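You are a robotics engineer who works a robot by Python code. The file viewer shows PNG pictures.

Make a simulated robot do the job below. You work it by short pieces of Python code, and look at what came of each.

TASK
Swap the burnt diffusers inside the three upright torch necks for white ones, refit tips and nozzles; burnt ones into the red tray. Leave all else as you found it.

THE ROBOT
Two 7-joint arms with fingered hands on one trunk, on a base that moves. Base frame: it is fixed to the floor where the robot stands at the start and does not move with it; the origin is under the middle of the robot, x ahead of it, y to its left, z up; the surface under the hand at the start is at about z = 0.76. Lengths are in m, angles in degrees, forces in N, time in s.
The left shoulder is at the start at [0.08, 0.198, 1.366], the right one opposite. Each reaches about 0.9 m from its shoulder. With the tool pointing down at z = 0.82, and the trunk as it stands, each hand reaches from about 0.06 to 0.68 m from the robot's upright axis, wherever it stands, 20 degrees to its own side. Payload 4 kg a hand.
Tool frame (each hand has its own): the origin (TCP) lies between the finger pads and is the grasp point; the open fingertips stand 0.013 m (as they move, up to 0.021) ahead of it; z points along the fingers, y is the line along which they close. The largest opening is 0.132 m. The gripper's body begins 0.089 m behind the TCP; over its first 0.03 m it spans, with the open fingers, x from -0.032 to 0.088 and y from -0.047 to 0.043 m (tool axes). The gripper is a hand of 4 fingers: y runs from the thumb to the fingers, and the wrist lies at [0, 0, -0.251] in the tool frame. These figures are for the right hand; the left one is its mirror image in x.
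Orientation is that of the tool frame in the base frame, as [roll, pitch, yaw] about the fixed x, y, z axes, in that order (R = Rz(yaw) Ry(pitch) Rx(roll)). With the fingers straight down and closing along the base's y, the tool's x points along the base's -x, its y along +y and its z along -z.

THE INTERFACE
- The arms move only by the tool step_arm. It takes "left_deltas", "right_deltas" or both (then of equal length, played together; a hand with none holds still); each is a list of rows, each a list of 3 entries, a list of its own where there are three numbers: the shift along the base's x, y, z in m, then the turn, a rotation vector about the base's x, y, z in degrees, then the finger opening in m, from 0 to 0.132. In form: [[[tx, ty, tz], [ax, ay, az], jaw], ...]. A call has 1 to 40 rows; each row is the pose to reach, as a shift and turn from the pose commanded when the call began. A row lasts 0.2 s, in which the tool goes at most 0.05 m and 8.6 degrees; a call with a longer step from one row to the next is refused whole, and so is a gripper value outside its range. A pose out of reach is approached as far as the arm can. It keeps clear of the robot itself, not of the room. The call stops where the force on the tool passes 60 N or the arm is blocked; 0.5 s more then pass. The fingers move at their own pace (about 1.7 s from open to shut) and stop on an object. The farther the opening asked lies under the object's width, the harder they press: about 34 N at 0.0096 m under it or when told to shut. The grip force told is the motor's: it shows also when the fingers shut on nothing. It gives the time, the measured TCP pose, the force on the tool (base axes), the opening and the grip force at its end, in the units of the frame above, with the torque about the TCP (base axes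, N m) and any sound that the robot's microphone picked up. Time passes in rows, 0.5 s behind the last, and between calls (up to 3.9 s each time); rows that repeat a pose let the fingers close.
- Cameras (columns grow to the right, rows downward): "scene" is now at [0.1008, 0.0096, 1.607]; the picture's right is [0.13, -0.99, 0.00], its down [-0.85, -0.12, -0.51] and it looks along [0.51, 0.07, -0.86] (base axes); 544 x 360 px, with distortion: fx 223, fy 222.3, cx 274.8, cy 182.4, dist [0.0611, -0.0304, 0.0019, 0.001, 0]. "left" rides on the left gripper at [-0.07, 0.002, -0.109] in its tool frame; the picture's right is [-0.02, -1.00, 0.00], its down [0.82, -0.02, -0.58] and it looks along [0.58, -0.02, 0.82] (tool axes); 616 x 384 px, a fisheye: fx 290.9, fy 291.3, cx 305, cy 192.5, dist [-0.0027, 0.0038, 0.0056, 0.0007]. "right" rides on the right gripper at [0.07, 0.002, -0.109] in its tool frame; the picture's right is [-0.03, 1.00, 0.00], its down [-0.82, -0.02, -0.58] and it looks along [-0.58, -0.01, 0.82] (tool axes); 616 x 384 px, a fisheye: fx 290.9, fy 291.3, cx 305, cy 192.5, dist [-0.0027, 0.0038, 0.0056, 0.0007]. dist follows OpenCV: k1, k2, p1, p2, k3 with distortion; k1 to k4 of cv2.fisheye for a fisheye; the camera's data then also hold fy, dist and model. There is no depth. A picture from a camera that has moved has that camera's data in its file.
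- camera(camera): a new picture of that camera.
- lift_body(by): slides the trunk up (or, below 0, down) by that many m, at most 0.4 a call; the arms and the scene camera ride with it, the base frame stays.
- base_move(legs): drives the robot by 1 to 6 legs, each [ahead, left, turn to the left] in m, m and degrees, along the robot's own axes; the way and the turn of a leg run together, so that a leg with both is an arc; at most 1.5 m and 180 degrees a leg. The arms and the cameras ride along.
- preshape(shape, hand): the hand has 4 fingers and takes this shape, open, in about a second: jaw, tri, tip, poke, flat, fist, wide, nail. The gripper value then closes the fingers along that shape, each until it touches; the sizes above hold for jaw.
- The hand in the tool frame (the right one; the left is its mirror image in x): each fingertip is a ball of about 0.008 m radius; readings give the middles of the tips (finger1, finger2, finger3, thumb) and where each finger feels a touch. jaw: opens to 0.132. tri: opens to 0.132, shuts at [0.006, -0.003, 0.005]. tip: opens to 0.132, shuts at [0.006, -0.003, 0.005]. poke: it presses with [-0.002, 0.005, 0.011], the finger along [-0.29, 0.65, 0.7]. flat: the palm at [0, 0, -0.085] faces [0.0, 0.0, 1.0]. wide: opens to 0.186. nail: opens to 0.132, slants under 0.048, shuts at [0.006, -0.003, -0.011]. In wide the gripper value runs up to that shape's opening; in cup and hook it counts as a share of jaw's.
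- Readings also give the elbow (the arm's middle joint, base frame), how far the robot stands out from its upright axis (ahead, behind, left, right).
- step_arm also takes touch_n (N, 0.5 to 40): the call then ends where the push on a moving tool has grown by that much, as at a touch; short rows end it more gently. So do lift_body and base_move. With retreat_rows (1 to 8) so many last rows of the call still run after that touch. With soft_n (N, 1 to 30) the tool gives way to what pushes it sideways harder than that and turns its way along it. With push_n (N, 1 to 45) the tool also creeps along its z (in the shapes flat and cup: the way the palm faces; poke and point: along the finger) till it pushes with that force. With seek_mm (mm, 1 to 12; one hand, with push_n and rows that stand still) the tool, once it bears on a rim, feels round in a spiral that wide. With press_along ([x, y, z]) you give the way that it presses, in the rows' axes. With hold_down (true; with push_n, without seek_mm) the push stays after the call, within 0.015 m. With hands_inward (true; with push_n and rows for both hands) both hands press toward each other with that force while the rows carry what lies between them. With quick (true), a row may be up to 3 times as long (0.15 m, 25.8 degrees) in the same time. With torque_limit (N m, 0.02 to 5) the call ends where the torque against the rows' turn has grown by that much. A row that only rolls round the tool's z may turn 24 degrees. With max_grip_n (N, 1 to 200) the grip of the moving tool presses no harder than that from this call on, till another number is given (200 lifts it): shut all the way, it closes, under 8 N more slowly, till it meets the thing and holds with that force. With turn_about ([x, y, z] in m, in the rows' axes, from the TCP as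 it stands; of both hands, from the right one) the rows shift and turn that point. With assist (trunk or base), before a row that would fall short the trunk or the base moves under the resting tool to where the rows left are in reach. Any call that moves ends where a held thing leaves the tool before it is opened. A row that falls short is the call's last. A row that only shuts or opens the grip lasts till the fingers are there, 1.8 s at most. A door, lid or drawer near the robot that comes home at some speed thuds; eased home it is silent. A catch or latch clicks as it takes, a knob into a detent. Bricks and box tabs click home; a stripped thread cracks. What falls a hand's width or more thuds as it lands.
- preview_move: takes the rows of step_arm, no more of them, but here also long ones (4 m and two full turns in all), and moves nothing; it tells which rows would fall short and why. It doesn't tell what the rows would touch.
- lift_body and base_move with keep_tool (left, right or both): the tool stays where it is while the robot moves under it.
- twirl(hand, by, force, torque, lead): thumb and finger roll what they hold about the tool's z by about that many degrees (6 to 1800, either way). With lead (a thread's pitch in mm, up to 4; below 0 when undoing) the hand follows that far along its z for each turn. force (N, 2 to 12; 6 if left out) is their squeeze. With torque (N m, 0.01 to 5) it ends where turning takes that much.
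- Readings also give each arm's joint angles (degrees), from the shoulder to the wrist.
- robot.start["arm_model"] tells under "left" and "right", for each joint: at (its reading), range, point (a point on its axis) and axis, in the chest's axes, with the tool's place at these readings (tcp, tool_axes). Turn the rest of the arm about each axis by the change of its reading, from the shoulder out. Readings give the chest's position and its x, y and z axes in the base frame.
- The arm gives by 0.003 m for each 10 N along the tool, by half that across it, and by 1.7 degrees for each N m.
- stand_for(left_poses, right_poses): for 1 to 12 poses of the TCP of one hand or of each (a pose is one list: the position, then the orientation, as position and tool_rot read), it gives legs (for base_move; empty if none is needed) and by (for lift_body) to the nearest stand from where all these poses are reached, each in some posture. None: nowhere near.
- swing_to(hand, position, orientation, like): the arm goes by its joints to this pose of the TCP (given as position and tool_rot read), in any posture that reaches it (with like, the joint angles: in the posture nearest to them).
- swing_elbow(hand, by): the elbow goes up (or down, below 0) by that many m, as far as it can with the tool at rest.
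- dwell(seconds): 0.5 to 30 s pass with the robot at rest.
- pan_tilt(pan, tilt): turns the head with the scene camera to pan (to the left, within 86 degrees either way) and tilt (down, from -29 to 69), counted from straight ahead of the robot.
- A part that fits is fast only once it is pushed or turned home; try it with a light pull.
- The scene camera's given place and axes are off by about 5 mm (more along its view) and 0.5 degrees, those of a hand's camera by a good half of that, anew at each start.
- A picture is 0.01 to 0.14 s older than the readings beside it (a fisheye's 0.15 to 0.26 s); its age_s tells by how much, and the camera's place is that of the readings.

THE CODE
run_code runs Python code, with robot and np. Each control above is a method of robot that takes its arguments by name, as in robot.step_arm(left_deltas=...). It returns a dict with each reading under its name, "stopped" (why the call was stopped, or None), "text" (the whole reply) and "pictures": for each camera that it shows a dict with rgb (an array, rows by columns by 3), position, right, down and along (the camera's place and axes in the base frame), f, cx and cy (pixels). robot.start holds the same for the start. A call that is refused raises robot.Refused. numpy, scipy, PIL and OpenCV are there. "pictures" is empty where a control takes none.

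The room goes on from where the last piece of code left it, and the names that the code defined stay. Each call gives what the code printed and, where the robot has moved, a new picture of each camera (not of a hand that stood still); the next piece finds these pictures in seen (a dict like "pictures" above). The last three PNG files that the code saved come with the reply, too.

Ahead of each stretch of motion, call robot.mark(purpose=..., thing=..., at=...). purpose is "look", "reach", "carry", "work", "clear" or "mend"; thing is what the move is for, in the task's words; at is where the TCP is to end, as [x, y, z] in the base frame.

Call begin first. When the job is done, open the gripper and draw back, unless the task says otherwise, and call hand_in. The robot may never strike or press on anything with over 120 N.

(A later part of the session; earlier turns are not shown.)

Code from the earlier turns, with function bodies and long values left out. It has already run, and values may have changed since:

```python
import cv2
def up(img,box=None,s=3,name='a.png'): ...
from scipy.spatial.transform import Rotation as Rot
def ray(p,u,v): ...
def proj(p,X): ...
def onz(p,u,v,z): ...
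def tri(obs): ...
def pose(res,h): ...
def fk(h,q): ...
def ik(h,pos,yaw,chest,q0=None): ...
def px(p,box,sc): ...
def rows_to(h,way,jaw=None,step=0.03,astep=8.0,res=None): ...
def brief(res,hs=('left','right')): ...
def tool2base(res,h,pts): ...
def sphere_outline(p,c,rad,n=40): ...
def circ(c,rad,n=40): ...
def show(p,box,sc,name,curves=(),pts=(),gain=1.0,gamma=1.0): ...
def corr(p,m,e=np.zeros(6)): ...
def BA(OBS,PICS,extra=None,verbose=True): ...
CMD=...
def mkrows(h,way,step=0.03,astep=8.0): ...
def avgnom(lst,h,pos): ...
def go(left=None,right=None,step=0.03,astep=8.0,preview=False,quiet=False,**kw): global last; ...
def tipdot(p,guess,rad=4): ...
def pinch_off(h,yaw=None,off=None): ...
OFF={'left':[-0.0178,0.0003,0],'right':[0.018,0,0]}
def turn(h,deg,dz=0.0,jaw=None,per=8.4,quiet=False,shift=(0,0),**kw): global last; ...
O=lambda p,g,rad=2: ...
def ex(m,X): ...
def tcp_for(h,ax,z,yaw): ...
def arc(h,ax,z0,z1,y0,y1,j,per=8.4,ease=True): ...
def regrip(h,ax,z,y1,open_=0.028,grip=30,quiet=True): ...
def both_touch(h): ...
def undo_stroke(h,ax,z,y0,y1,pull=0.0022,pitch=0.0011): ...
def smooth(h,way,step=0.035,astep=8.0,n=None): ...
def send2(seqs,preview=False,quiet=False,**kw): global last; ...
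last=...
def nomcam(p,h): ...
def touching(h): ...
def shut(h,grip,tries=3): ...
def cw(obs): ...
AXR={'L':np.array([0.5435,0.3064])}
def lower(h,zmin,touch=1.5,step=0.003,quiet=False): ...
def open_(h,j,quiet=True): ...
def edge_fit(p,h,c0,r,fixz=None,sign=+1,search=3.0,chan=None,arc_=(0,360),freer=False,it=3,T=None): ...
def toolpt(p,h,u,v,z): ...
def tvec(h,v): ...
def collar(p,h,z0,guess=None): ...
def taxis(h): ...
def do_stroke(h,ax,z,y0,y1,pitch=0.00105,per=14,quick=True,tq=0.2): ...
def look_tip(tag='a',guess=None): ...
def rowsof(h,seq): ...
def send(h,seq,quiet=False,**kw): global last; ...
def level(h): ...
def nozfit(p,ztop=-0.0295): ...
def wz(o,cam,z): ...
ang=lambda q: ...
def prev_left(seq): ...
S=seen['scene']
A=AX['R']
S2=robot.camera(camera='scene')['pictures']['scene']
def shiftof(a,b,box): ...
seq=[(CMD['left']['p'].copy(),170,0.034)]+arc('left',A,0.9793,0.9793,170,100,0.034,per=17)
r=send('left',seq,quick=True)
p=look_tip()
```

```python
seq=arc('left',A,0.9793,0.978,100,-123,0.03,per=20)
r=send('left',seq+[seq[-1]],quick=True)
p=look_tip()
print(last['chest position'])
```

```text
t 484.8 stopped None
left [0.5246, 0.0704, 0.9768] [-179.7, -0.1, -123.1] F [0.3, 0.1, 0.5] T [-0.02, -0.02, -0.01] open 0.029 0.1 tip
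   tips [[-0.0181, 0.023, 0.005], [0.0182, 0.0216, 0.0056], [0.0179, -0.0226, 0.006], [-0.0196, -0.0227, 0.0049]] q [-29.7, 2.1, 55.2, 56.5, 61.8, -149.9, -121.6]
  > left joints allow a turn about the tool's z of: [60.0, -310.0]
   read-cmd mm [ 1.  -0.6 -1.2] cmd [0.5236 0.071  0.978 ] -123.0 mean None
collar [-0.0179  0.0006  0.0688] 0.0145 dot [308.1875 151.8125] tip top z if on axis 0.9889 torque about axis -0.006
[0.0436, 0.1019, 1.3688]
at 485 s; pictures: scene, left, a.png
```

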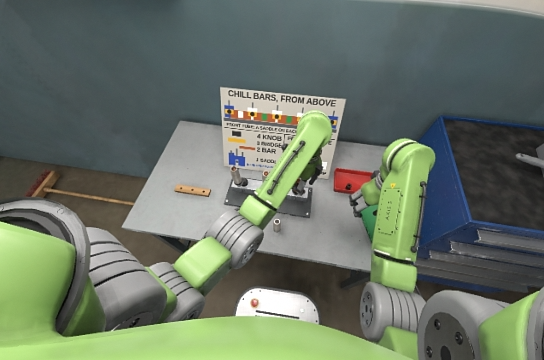

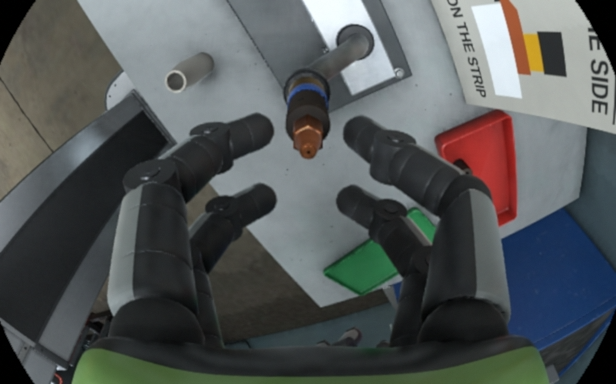

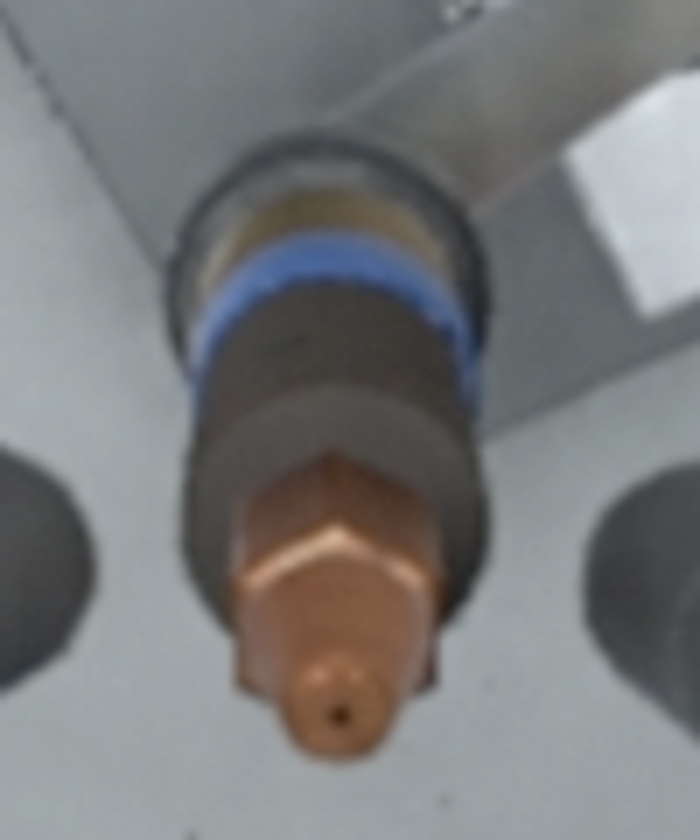

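```python
def stroke2(z,y0,y1,pull,pre=True):
    if pre: regrip('left',A,z,y0)
    if not touching('left'): send('left',[(CMD['left']['p'],y0,0.0)]*2,quiet=True,max_grip_n=30)
    assert touching('left'),last['text']
    print('grip',last['left_opening'],last['left_touch'],last['left_ft_force'],'q',last['left_joint angles'],np.round((np.array(last['left_position'])-CMD['left']['p'])*1000,1))
    assert np.hypot(*last['left_ft_force'][:2])<8
    rise=0.00105*(y1-y0)/360
    seq=arc('left',A,z+0.0005,z+rise+pull,y0,y1,0.0,per=14)
    send('left',seq+[seq[-1]],quick=True)
    return z+rise
seq=arc('left',A,0.978,0.9788,-123,-165,0.028,per=20);seq[-1]=(seq[-1][0],-165,0.02)
prev_left(seq+arc('left',A,0.9788,0.98,-165,135,0.0,per=14))
send('left',seq,quick=True,quiet=True);send('left',[(seq[-1][0],-165,0.0)]*2,max_grip_n=30,quiet=True)
z=stroke2(0.9788,-165,135,0.0007,pre=False)
p=look_tip()
```

```text
27 ['every row is in reach']
grip 0.009 [[-0.0178, 0.007, 0.0045], None, None, [-0.019, -0.0068, 0.0029]] [1.1, 1.3, 0.6] q [-28.9, 1.0, 52.3, 62.4, 66.8, -155.7, -159.2] [ 2.6 -0.3 -0.1]
t 492.9 stopped None
left [0.521, 0.0977, 0.9793] [-179.8, -0.1, 135.4] F [4.1, -4.0, -0.1] T [0.04, 0.02, -0.04] open 0.0089 30.0 tip
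   tips [[-0.0179, 0.011, 0.0044], [0.0185, 0.0048, 0.0035], [0.0177, -0.0036, 0.0052], [-0.0178, -0.012, 0.0027]] q [-26.7, -10.8, 87.4, 27.1, 47.4, -130.5, 119.4]
  > left_touch: [[-0.0168, 0.0071, 0.0046], -, -, [-0.0182, -0.0076, 0.0032]]
  > left joints allow a turn about the tool's z of: [310.0, -50.0]
   read-cmd mm [ 0.7 -1.6 -1.1] cmd [0.5203 0.0993 0.9804] 135.0 mean None
collar [-0.017  -0.0003  0.0713] 0.0145 dot [309.4375 152.9375] tip top z if on axis 0.9907 torque about axis -0.04
at 493 s; pictures: scene, left, a.png
```

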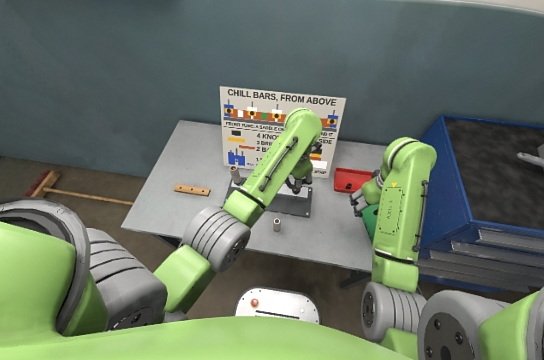

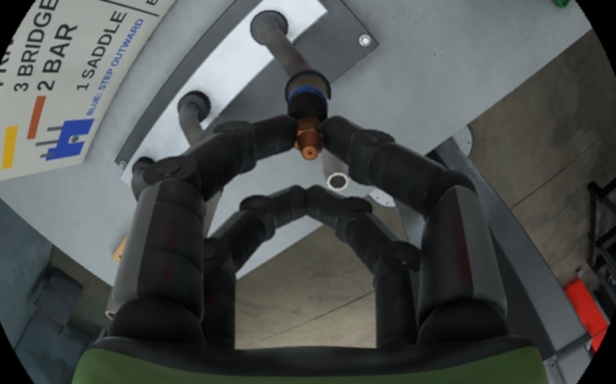

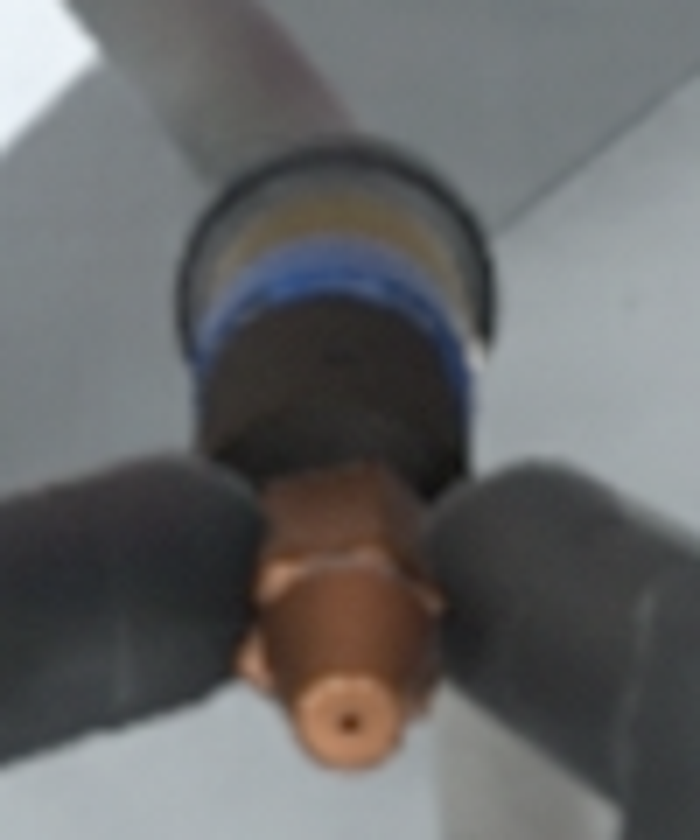

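```python
OFF['left']=[-0.0187,0.0002,0]
z=stroke2(0.9798,-165,144,0.0007)
print('axis-wise force',tvec('left',[1,0,0])@np.array(last['left_ft_force']))
p=look_tip('b')
if abs(tvec('left',[1,0,0])@np.array(last['left_ft_force']))<8 and last['left_joint angles'][2]<91.5:
    z=stroke2(0.9807,-165,144,0.0007)
    p=look_tip('a')
```

```text
grip 0.0088 [[-0.0178, 0.0059, 0.0027], None, None, [-0.0182, -0.0078, 0.0038]] [-0.1, -2.1, -1.0] q [-28.9, 0.1, 54.1, 62.0, 68.0, -156.9, -158.2] [-0.2  0.7 -0.5]
t 506.9 stopped None
left [0.5185, 0.0979, 0.9805] [-179.9, -0.3, 144.1] F [-2.3, -1.3, -2.3] T [0.09, 0.07, -0.09] open 0.0087 29.8 tip
   tips [[-0.0183, 0.0104, 0.0042], [0.0181, 0.0059, 0.0045], [0.0183, -0.0041, 0.004], [-0.0191, -0.0122, 0.0033]] q [-26.9, -11.3, 96.0, 15.1, 43.6, -124.5, 124.6]
  > left_touch: [[-0.0182, 0.0062, 0.0039], -, -, [-0.0189, -0.0065, 0.0042]]
  > left joints allow a turn about the tool's z of: [320.0, -40.0]
   read-cmd mm [ 0.3  0.6 -0.9] cmd [0.5182 0.0973 0.9814] 144.0 mean None
axis-wise force 1.0966182590821636
collar [-0.0193 -0.0003  0.0725] 0.0146 dot [309.8125 146.9375] tip top z if on axis 0.9914 torque about axis -0.045
at 507 s; pictures: scene, left, b.png
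```

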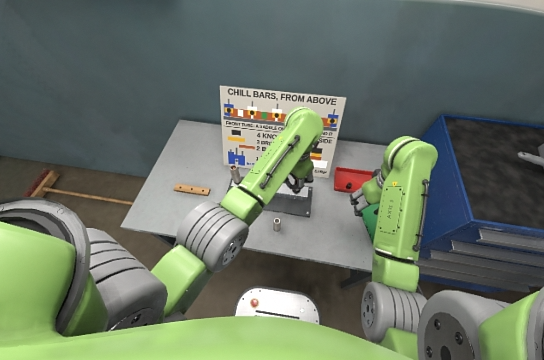

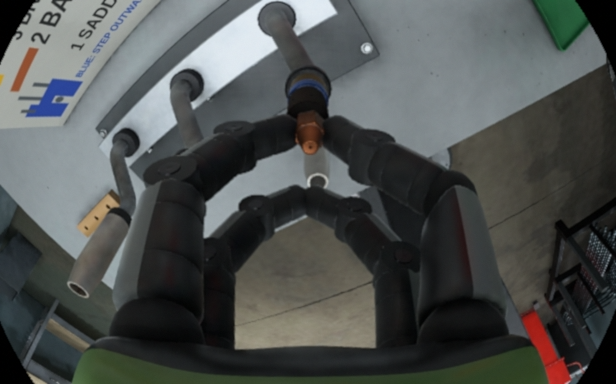

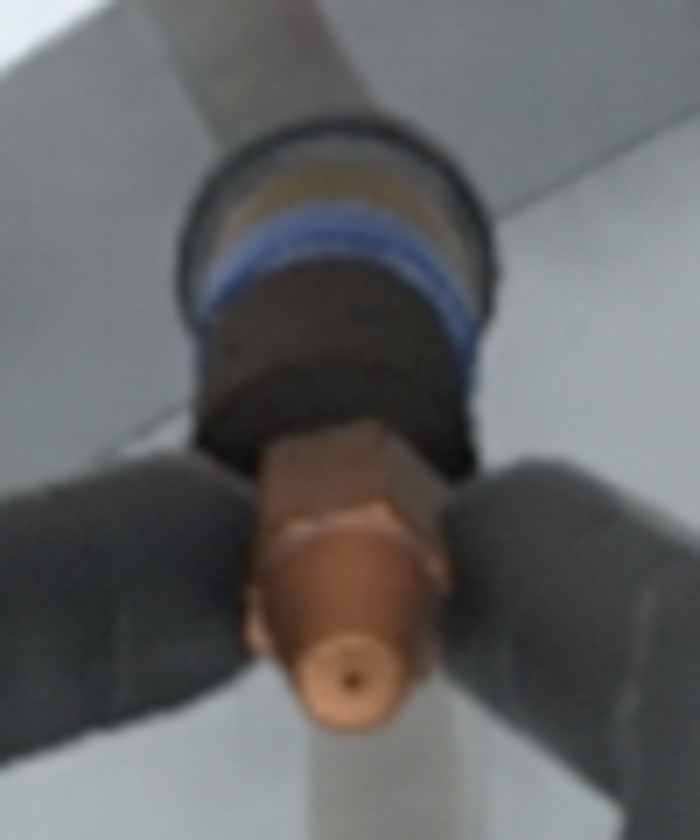

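```python
print(last['text'])
print(robot.stand_for(right_poses=[[0.696,-0.175,0.782,180,0,180]]))
```

```text
time_s: 506.9
left_position: [0.5185, 0.0979, 0.9805]
left_tool_rot: [-179.9, -0.3, 144.1]
left_ft_force: [-2.3, -1.3, -2.3]
left_ft_torque: [0.09, 0.07, -0.09]
left_opening: 0.0087
left_finger_force: 29.8
left_shape: tip
left_fingertips: [[-0.0183, 0.0104, 0.0042], [0.0181, 0.0059, 0.0045], [0.0183, -0.0041, 0.004], [-0.0191, -0.0122, 0.0033]]
left_touch: [[-0.0182, 0.0062, 0.0039], -, -, [-0.0189, -0.0065, 0.0042]]
left_joint angles: [-26.9, -11.3, 96.0, 15.1, 43.6, -124.5, 124.6]
left_elbow: [0.2443, 0.2365, 1.2191]
right_position: [0.4602, -0.1316, 0.9748]
right_tool_rot: [-179.8, 0.1, -165.2]
right_ft_force: [0.1, -0.3, 0.6]
right_ft_torque: [0.02, 0.01, -0.01]
right_opening: 0.0328
right_finger_force: 0.0
right_shape: tip
right_fingertips: [[0.0174, 0.0255, 0.0046], [-0.0183, 0.0254, 0.005], [-0.018, -0.0248, 0.0048], [0.018, -0.0252, 0.0053]]
right_joint angles: [5.7, -36.4, 82.5, 68.3, 116.8, 151.5, 6.3]
right_elbow: [0.1666, -0.0992, 1.1345]
left joints allow a turn about the tool's z of: [320.0, -40.0]
trunk travel left (down, up): [-0.773, 0.067]
robot x, y, heading: [0.0406, 0.0989, 0.1]
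stands out: [0.562, 0.275, 0.288, 0.302]
chest position: [0.0422, 0.1008, 1.3596]
chest axes: [[1.0, -0.0001, -0.0016], [0.0001, 1.0, 0.001], [0.0016, -0.001, 1.0]]
head pan, tilt: [7.7, 59.3]
{'stopped': None, 'text': 'legs: [[0.15, 0.0, 0.0]]\nby: -0.1', 'legs': [[0.15, 0.0, 0.0]], 'by': -0.1, 'pictures': {}}
at 507 s; pictures: scene
```

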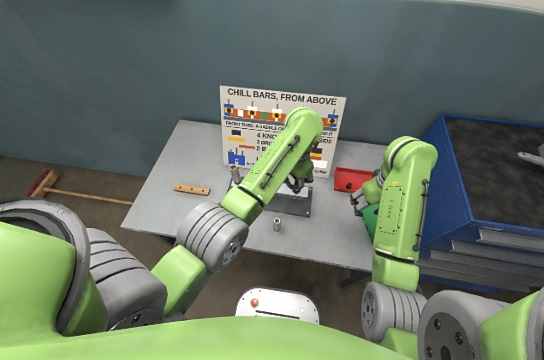

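```python
prev_left(arc('left',A,0.9807,0.9807,144,-170,0.028,per=20)+arc('left',A,0.9807,0.982,-170,123,0.028,per=20))
z=stroke2(0.9807,-170,123,0.0007)
print('axis-wise force',tvec('left',[1,0,0])@np.array(last['left_ft_force']),last['chest position'])
p=look_tip('b')
```

```text
35 ['every row is in reach']
grip 0.0061 [[-0.0187, 0.008, 0.004], None, None, [-0.0181, -0.006, 0.0052]] [2.2, -1.8, 0.6] q [-28.7, -1.3, 58.4, 58.6, 66.6, -155.3, -164.8] [ 1.  -0.3 -1.5]
t 520.7 stopped None
left [0.5237, 0.1005, 0.9802] [-179.8, -0.1, 123.4] F [-0.8, -7.0, -1.2] T [0.06, 0.08, -0.1] open 0.0064 29.8 tip
   tips [[-0.0176, 0.012, 0.0035], [0.0179, 0.0043, 0.0048], [0.0184, -0.0051, 0.0048], [-0.0175, -0.0114, 0.0056]] q [-26.2, -10.6, 96.3, 14.3, 43.7, -124.3, 102.9]
  > left_touch: [[-0.0182, 0.0073, 0.0036], -, -, [-0.0183, -0.0062, 0.0052]]
  > left joints allow a turn about the tool's z of: [300.0, -60.0]
   read-cmd mm [ 0.7 -1.6 -2.1] cmd [0.523  0.1021 0.9823] 123.0 mean None
axis-wise force -5.434982747605947 [0.0441, 0.0986, 1.3574]
collar [-0.0174  0.0007  0.0722] 0.0144 dot [307.3125 153.1875] tip top z if on axis 0.9926 torque about axis -0.015
at 521 s; pictures: scene, left, b.png
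```

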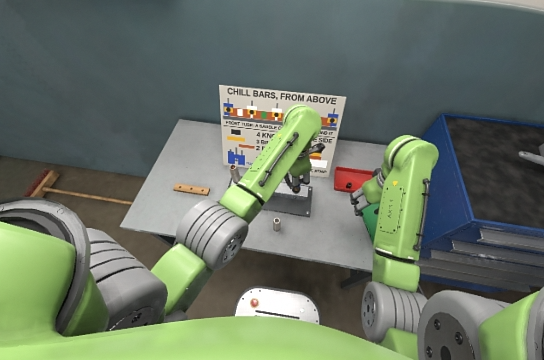

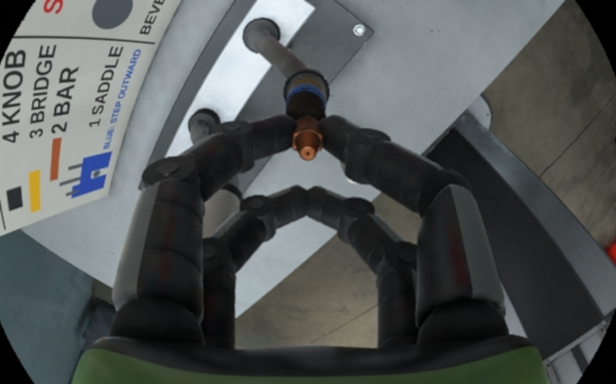

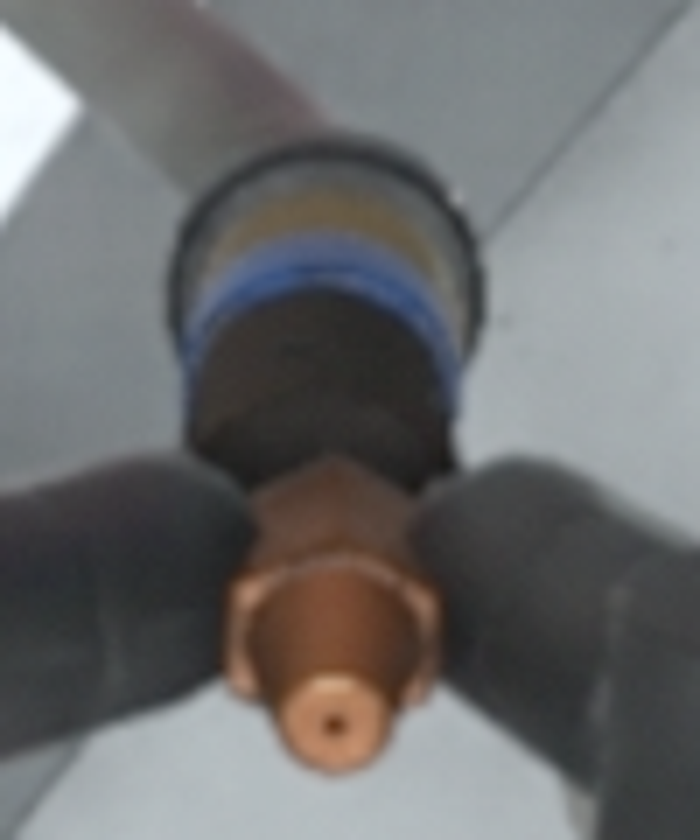

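```python
def cmdpinch(h):
    import re
    t=robot.preview_move(**{h+'_deltas':[[[0,0,0],[0,0,0],float(CMD[h]['j'])]]})['text']
    F=np.array(eval(t[t.index('[['):]));Rm=Rot.from_euler('xyz',[180,0,CMD[h]['yaw']],degrees=True)
    return (F-Rm.apply(np.array(last[h+'_fingertips']))).mean(0)
open_('left',0.03)
print('before',cmdpinch('left'),CMD['left']['p'],cmdpinch('right'),CMD['right']['p'])
robot.mark(purpose='mend',thing='room for the left wrist at the right tip',at=[float(x) for x in CMD['left']['p']])
last=robot.lift_body(by=0.04,keep_tool='both');brief(last);print(last['chest position'])
print('after',cmdpinch('left'),CMD['left']['p'],cmdpinch('right'),CMD['right']['p'])
p=look_tip()
```

```text
before [0.5231 0.1026 0.9811] [0.523  0.1021 0.9823] [ 0.4608 -0.1303  0.9747] [ 0.46  -0.13   0.975]
t 525.4 stopped None
left [0.5234, 0.1001, 0.9798] [-179.8, -0.1, 123.2] F [0.5, -0.3, -0.6] T [0.0, -0.03, 0.03] open 0.0312 0.0 tip
   tips [[-0.0172, 0.0233, 0.0048], [0.0175, 0.0228, 0.005], [0.0177, -0.022, 0.005], [-0.0182, -0.0224, 0.0043]] q [-26.3, -10.1, 95.6, 12.6, 42.2, -121.8, 101.4]
right [0.4613, -0.1295, 0.9748] [-179.8, 0.1, -165.2] F [0.5, -1.1, -0.3] T [0.0, -0.01, 0.0] open 0.0328 0.0 tip
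   tips [[0.0174, 0.0255, 0.0046], [-0.0183, 0.0254, 0.005], [-0.018, -0.0248, 0.0048], [0.018, -0.0252, 0.0053]] q [5.7, -36.8, 82.1, 67.9, 119.1, 148.6, 8.7]
  > right hand out of reach, approached as far as the arm can: row 1
[0.0432, 0.1024, 1.3676]
after [0.5234 0.0996 0.9788] [0.523  0.1021 0.9823] [ 0.4608 -0.13    0.9742] [ 0.46  -0.13   0.975]
collar [-0.0174  0.0012  0.0718] 0.0144 dot [306.6875 154.3125] tip top z if on axis 0.993 torque about axis 0.025
at 525 s; pictures: scene, left, a.png
```

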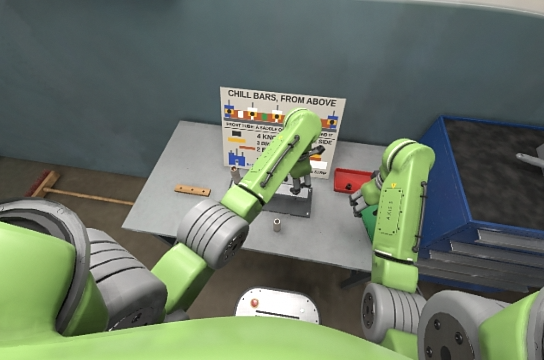

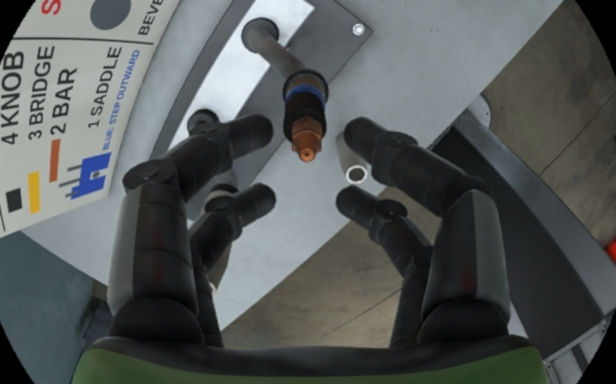

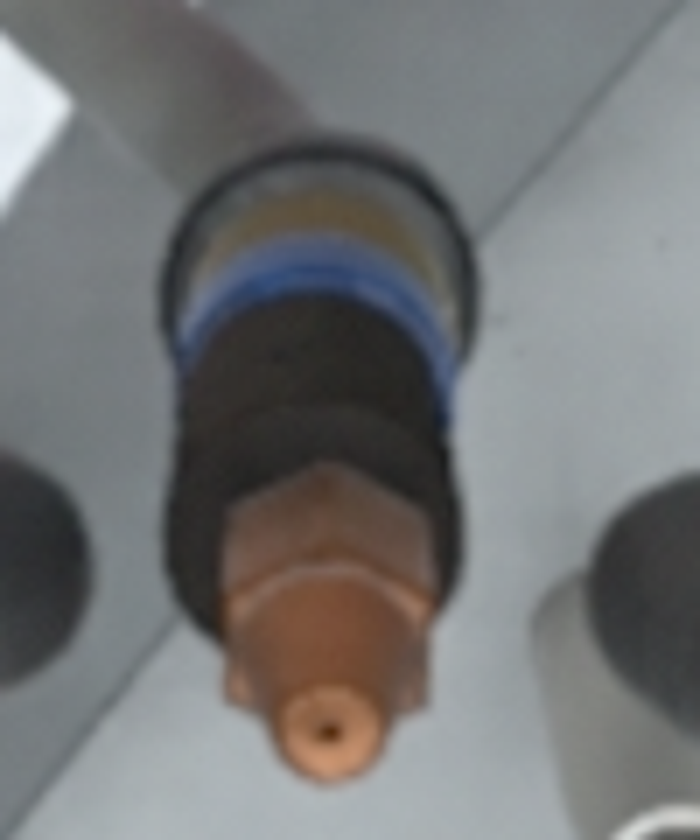

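```python
last=robot.swing_elbow(hand='left',by=-0.03);brief(last,('left',));print(last['chest position'],last['left_elbow'])
print('cmd est',cmdpinch('left'),cmdpinch('right'))
p=look_tip()
```

```text
t 526.1 stopped None
left [0.5234, 0.1002, 0.9799] [-179.8, -0.1, 123.2] F [0.8, 0.7, 0.0] T [0.0, -0.02, -0.01] open 0.0312 0.0 tip
   tips [[-0.0172, 0.0233, 0.0048], [0.0175, 0.0228, 0.005], [0.0177, -0.022, 0.005], [-0.0182, -0.0224, 0.0043]] q [-26.3, -10.1, 94.2, 15.7, 43.6, -124.2, 102.8]
[0.0427, 0.1021, 1.3631] [0.2465, 0.2352, 1.216]
cmd est [0.5234 0.0996 0.9788] [ 0.4608 -0.13    0.9742]
collar [-0.0176  0.0012  0.0719] 0.0145 dot [306.6875 154.3125] tip top z if on axis 0.9935 torque about axis -0.03
at 526 s; pictures: scene, a.png
```

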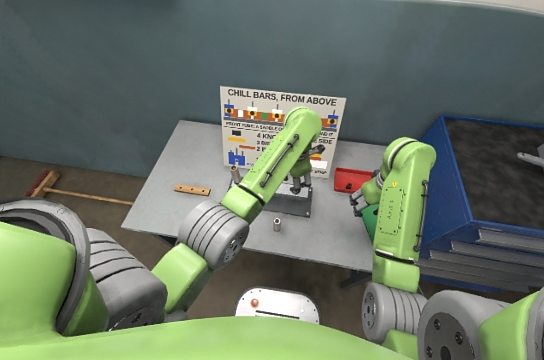

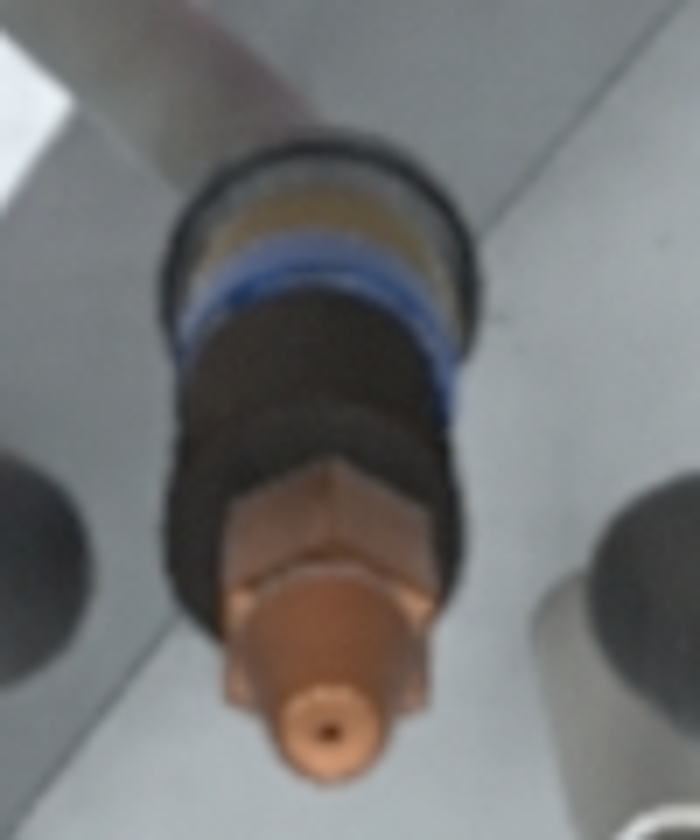

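```python
CMD['left'].update(p=np.array([0.5233,0.0991,0.9800]),yaw=123.0)
robot.mark(purpose='work',thing='unscrew the right tip',at=[float(x) for x in tcp_for('left',A,0.985,95)])
seq=arc('left',A,0.981,0.9822,123,-168,0.028,per=20);seq[-1]=(seq[-1][0],-168,0.022)
r=send('left',seq+[seq[-1]],quick=True)
p=look_tip();print(last['chest position'])
```

```text
t 530.2 stopped None
left [0.5145, 0.0839, 0.981] [-179.5, 0.1, -167.8] F [0.7, 0.1, 0.6] T [-0.02, -0.01, -0.02] open 0.0199 0.0 tip
   tips [[-0.0177, 0.0173, 0.0047], [0.0177, 0.0176, 0.0052], [0.0175, -0.0173, 0.0049], [-0.0181, -0.0179, 0.0051]] q [-28.7, -1.4, 57.6, 59.8, 66.7, -155.4, -162.5]
  > left joints allow a turn about the tool's z of: [10.0, -350.0]
   read-cmd mm [-0.7  1.5 -1.2] cmd [0.5152 0.0824 0.9822] -168 mean None
collar [-0.0187 -0.0006  0.073 ] 0.0146 dot [310.9375 148.3125] tip top z if on axis 0.9917 torque about axis -0.019
[0.0435, 0.1007, 1.3641]
at 530 s; pictures: scene, left, a.png
```

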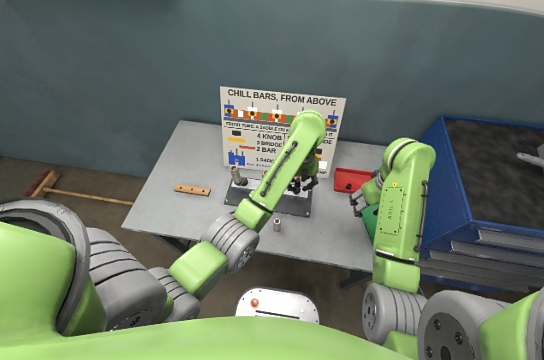

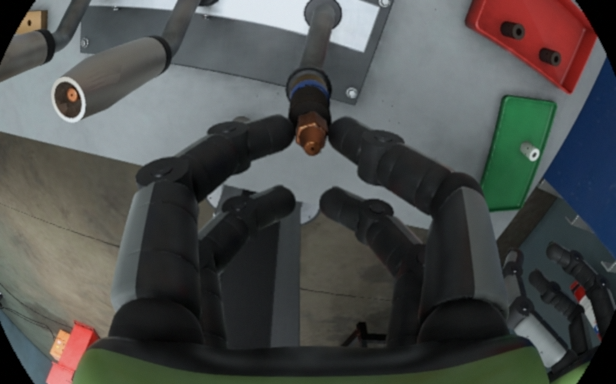

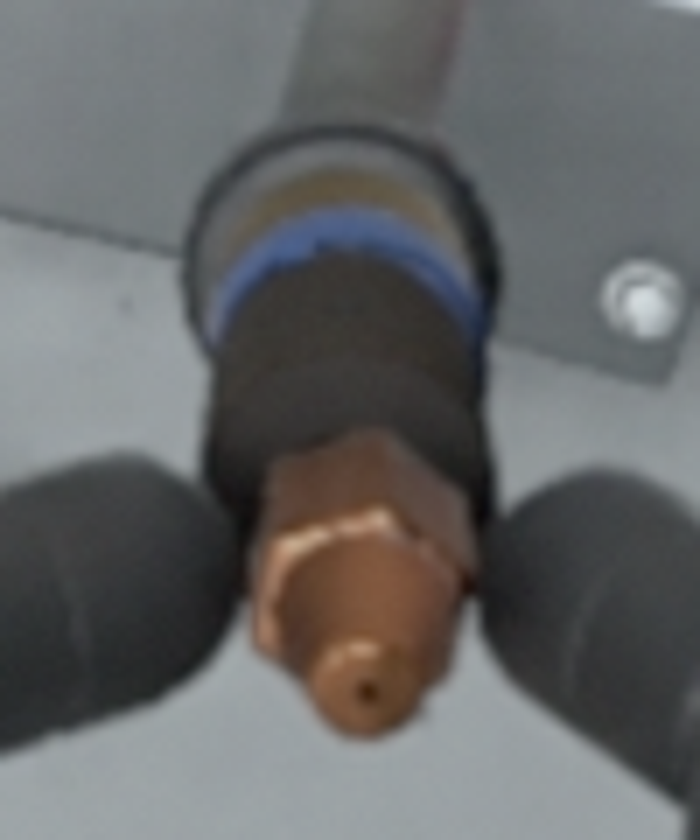

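```python
send('left',[(CMD['left']['p'],-168,0.0)]*2,max_grip_n=30,quiet=True)
z=stroke2(0.9822,-168,95,0.0028,pre=False)
p=look_tip();print(last['chest position'])
```

```text
grip 0.0066 [[-0.0189, 0.0048, 0.0058], None, None, [-0.0188, -0.0091, 0.0051]] [-0.9, 1.0, 0.2] q [-28.7, -1.4, 57.5, 59.8, 66.7, -155.4, -162.5] [-0.8  0.5 -2. ]
t 536.5 stopped None
left [0.5315, 0.1057, 0.9839] [-179.8, -0.4, 94.8] F [-0.3, 0.0, 0.1] T [0.03, -0.02, -0.02] open 0.006 29.9 tip
   tips [[-0.0179, 0.0112, 0.0054], [0.0181, 0.005, 0.0041], [0.0177, -0.0044, 0.0041], [-0.0175, -0.0121, 0.0043]] q [-25.6, -8.2, 87.8, 24.4, 47.9, -131.5, 78.3]
  > left_touch: [[-0.0189, 0.0054, 0.0043], -, -, [-0.0192, -0.0068, 0.0041]]
  > left joints allow a turn about the tool's z of: [270.0, -90.0]
   read-cmd mm [-0.1  0.6 -1.9] cmd [0.5316 0.1051 0.9858] 95.0 mean None
collar [-0.0208  0.0018  0.0759] 0.0143 dot [309.4375 146.1875] tip top z if on axis 0.9972 torque about axis -0.014
[0.0437, 0.1011, 1.3599]
at 537 s; pictures: scene, left, a.png
```

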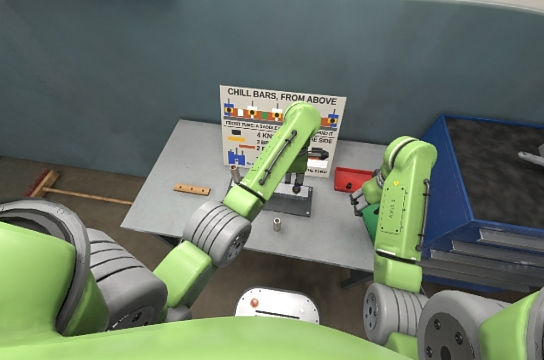

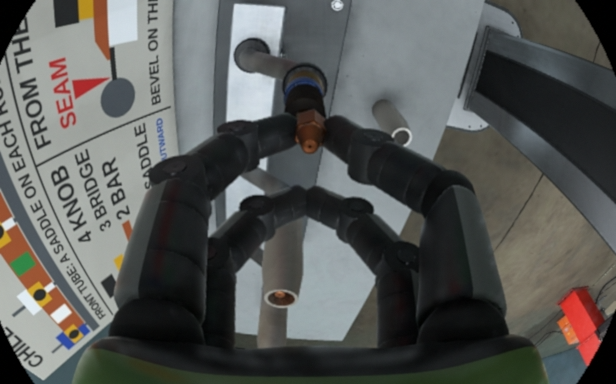

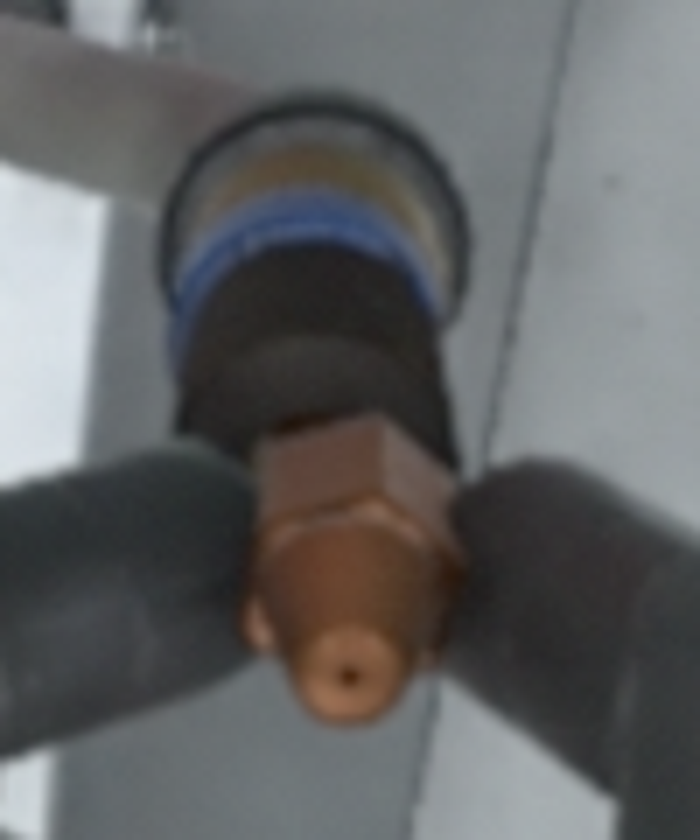

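```python
c=CMD['left']['p'].copy();TIPPOSE=c.copy()
robot.mark(purpose='carry',thing='right tip, lifted out and held aside',at=[0.50,0.33,1.03])
seq=[(c+[0.001,-0.001,dz],95,0.0) for dz in (0.003,0.007,0.012,0.017,0.023)]
r=send('left',seq,touch_n=5)
p=robot.camera(camera='left')['pictures']['left'];show(p,(260,30,360,170),7,'a.png',gamma=0.7)
print(collar(p,'left',last['left_position'][2]))
Rx=robot.camera(camera='right')['pictures']['right'];show(Rx,(470,220,616,370),6,'b.png',gamma=0.7)
```

```text
t 537.9 stopped None
left [0.5336, 0.1064, 1.0079] [-179.8, -0.4, 94.8] F [0.3, 0.8, 0.0] T [0.0, -0.01, 0.02] open 0.0064 30.2 tip
   tips [[-0.0179, 0.0112, 0.0054], [0.0181, 0.005, 0.0041], [0.0177, -0.0044, 0.0041], [-0.0175, -0.0121, 0.0043]] q [-25.4, -6.7, 90.8, 21.8, 50.1, -134.8, 80.3]
  > left_touch: [[-0.0194, 0.0058, 0.0049], -, -, [-0.0195, -0.0077, 0.0039]]
  > left joints allow a turn about the tool's z of: [270.0, -90.0]
   read-cmd mm [ 1.   2.3 -0.9] cmd [0.5326 0.1041 1.0088] 95 mean None
(array([-0.0185, -0.0001,  0.0999]), np.float64(0.014694478924797912), 0.18800849745560447)
at 538 s; pictures: scene, left, a.png, b.png
```

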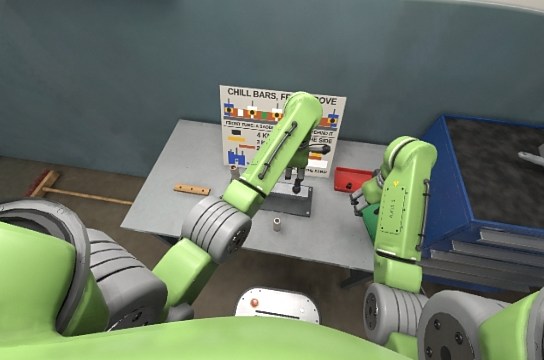

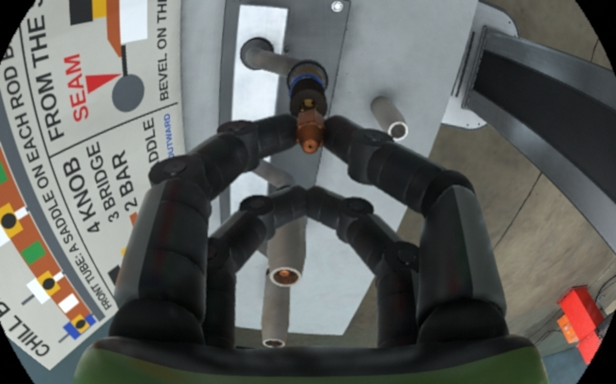

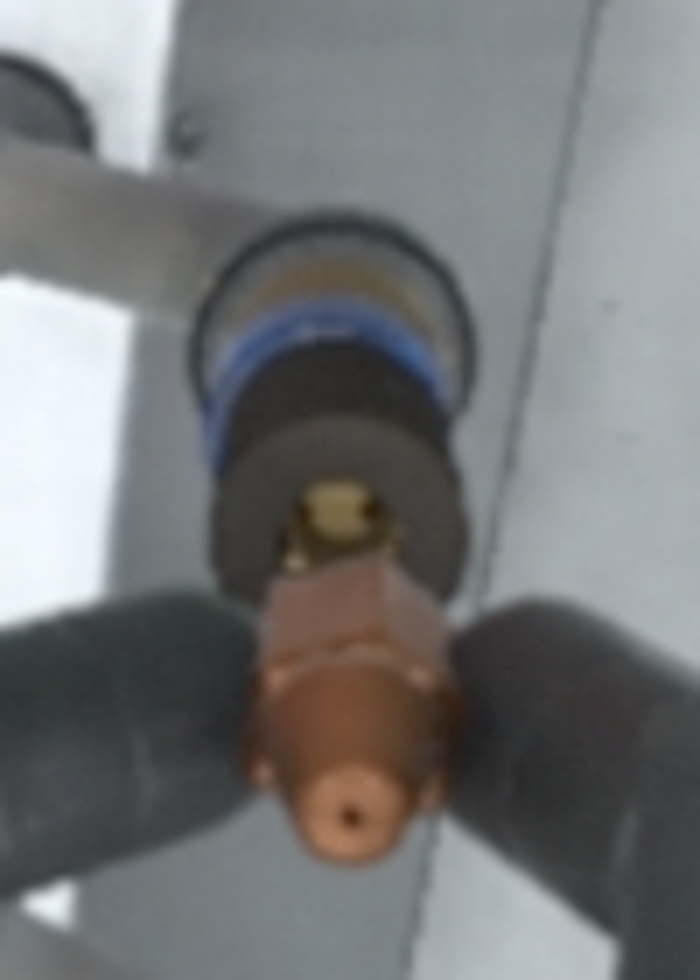

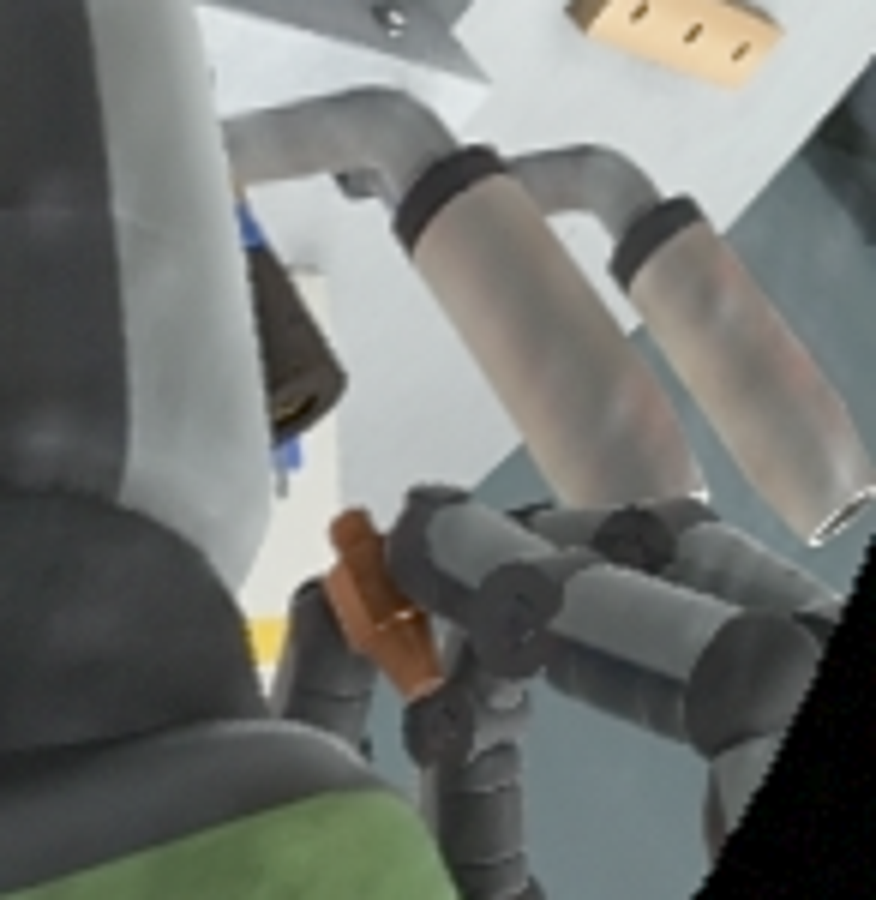

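```python
AXR['R']=A+[0.0015,0.0001]
G=tcp_for('right',AXR['R'],0.984,180)
sl=smooth('left',[([0.515,0.112,1.016],95,0.0),([0.495,0.16,1.016],95,0.0),([0.485,0.33,1.0],95,0.0)],step=0.04)
sr=[(CMD['right']['p'].copy(),195,0.034)]*2+smooth('right',[([0.52,-0.02,1.0],187,0.034),([G[0],0.072,0.998],180,0.034),([G[0],G[1],0.992],180,0.034),(G,180,0.034)],step=0.035)
ok=send2({'left':sl,'right':sr+[sr[-1]]},preview=True)
if ok:
    robot.mark(purpose='reach',thing='burnt diffuser of the right neck',at=[float(G[0]),float(G[1]),0.9595])
    r=send2({'left':sl,'right':sr+[sr[-1]]})
    p=robot.camera(camera='right')['pictures']['right'];z0=last['right_position'][2]
    cc,rc,e=collar(p,'right',z0);ct,rt,e2=edge_fit(p,'right',[cc[0],cc[1],z0-0.964],0.00995,fixz=z0-0.964,sign=0,arc_=(100,260),search=4)
    print('collar',cc,rc,e,'top',ct,e2)
    T=nomcam(p,'right');show(p,(260,40,360,170),7,'a.png',[proj(T,circ(cc,rc)),proj(T,circ(ct,rt))],gamma=0.7)
```

```text
13 rows: ['every row is in reach']
t 541.7 stopped None
left [0.4865, 0.3319, 0.9987] [-179.6, -0.1, 94.8] F [0.2, -0.2, 0.1] T [0.03, -0.01, 0.04] open 0.0064 30.1 tip
   tips [[-0.0179, 0.0097, 0.0052], [0.0181, 0.005, 0.0041], [0.0177, -0.0044, 0.0041], [-0.0175, -0.0121, 0.0043]] q [4.8, -33.9, 93.6, 52.9, 60.7, -148.8, 60.8]
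right [0.5541, 0.0875, 0.9844] [-179.9, 0.0, 179.9] F [0.8, -0.2, -0.1] T [-0.01, -0.01, 0.01] open 0.0328 0.2 tip
   tips [[0.0174, 0.0255, 0.0046], [-0.0183, 0.0254, 0.005], [-0.018, -0.0248, 0.0048], [0.018, -0.0252, 0.0053]] q [-22.9, 1.5, 63.6, 47.2, 120.4, 147.1, 53.6]
  > left_touch: [[-0.0189, 0.006, 0.0046], -, -, [-0.0186, -0.0087, 0.0038]]
  > left joints allow a turn about the tool's z of: [240.0, -110.0]
  > right joints allow a turn about the tool's z of: [130.0, -240.0]
   read-cmd mm left [ 1.5  1.9 -1.3]
   read-cmd mm right [1.2 0.9 0.4]
   chest [0.0437, 0.103, 1.3592]
collar [ 0.0199 -0.0006  0.0764] 0.014573084717058139 0.09024003721875076 top [ 0.0196 -0.0004  0.0204] 0.05037831228561937
at 542 s; pictures: scene, right, left, a.png
```

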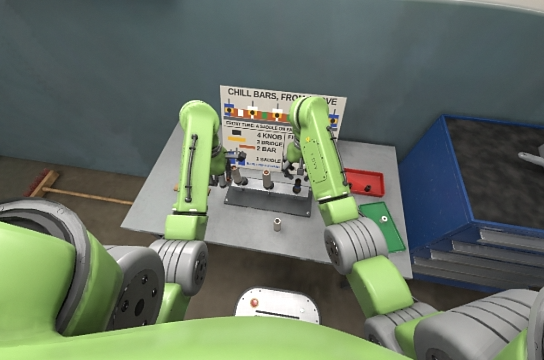

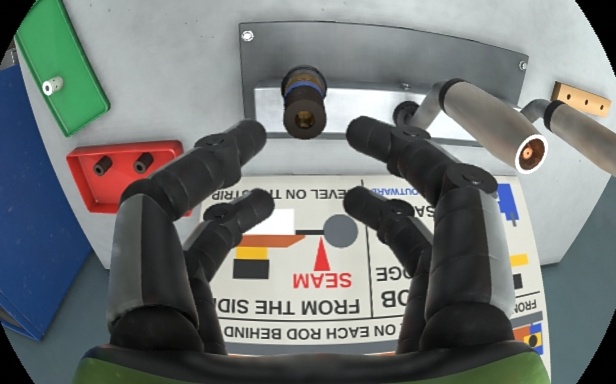

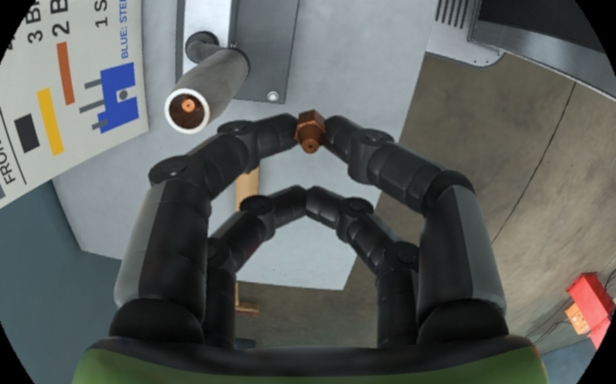

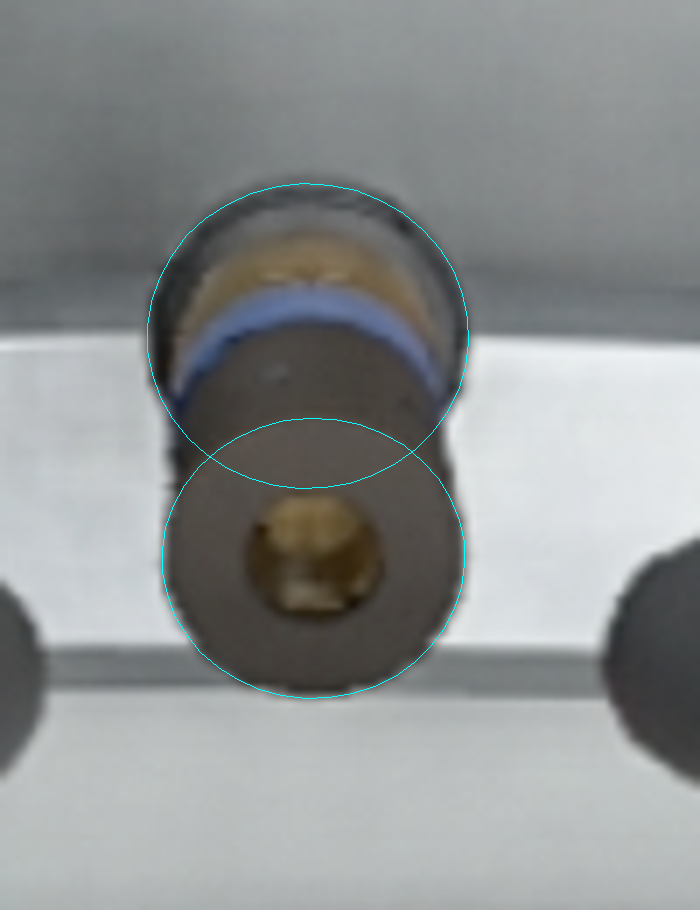

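```python
G=np.array([G[0]-0.0009,G[1],0.9595])
r=send('right',[(np.array([G[0],G[1],z]),180,0.034) for z in (0.979,0.970,0.963,0.960,0.9595)],touch_n=6)
p=robot.camera(camera='right')['pictures']['right'];z0=last['right_position'][2]
cc,rc,e=collar(p,'right',z0);ct,rt,e2=edge_fit(p,'right',[cc[0],cc[1],z0-0.964],0.00995,fixz=z0-0.964,sign=0,arc_=(100,260),search=4)
print('collar',cc,rc,e,'top',ct,e2)
T=nomcam(p,'right');show(p,(260,50,360,180),7,'a.png',[proj(T,circ(cc,rc)),proj(T,circ(ct,rt))],gamma=0.7)
```

```text
t 543.5 stopped None
right [0.5527, 0.0856, 0.9581] [-179.8, 0.0, 179.9] F [0.2, 0.1, 0.2] T [0.0, 0.01, 0.01] open 0.0328 0.0 tip
   tips [[0.0174, 0.0255, 0.0046], [-0.0183, 0.0254, 0.005], [-0.018, -0.0248, 0.0048], [0.018, -0.0252, 0.0053]] q [-23.0, 1.6, 58.4, 50.3, 123.9, 142.7, 57.1]
  > left_touch: [[-0.0191, 0.0046, 0.0043], -, -, [-0.0179, -0.0076, 0.0042]]
  > right joints allow a turn about the tool's z of: [130.0, -240.0]
   read-cmd mm [ 0.7 -1.  -1.4] cmd [0.552  0.0866 0.9595] 180 mean None
collar [ 0.0193 -0.      0.0501] 0.014312739538280576 0.12322422751066966 top [ 0.0198  0.0003 -0.0059] 0.07790725476126509
at 543 s; pictures: scene, right, a.png
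```

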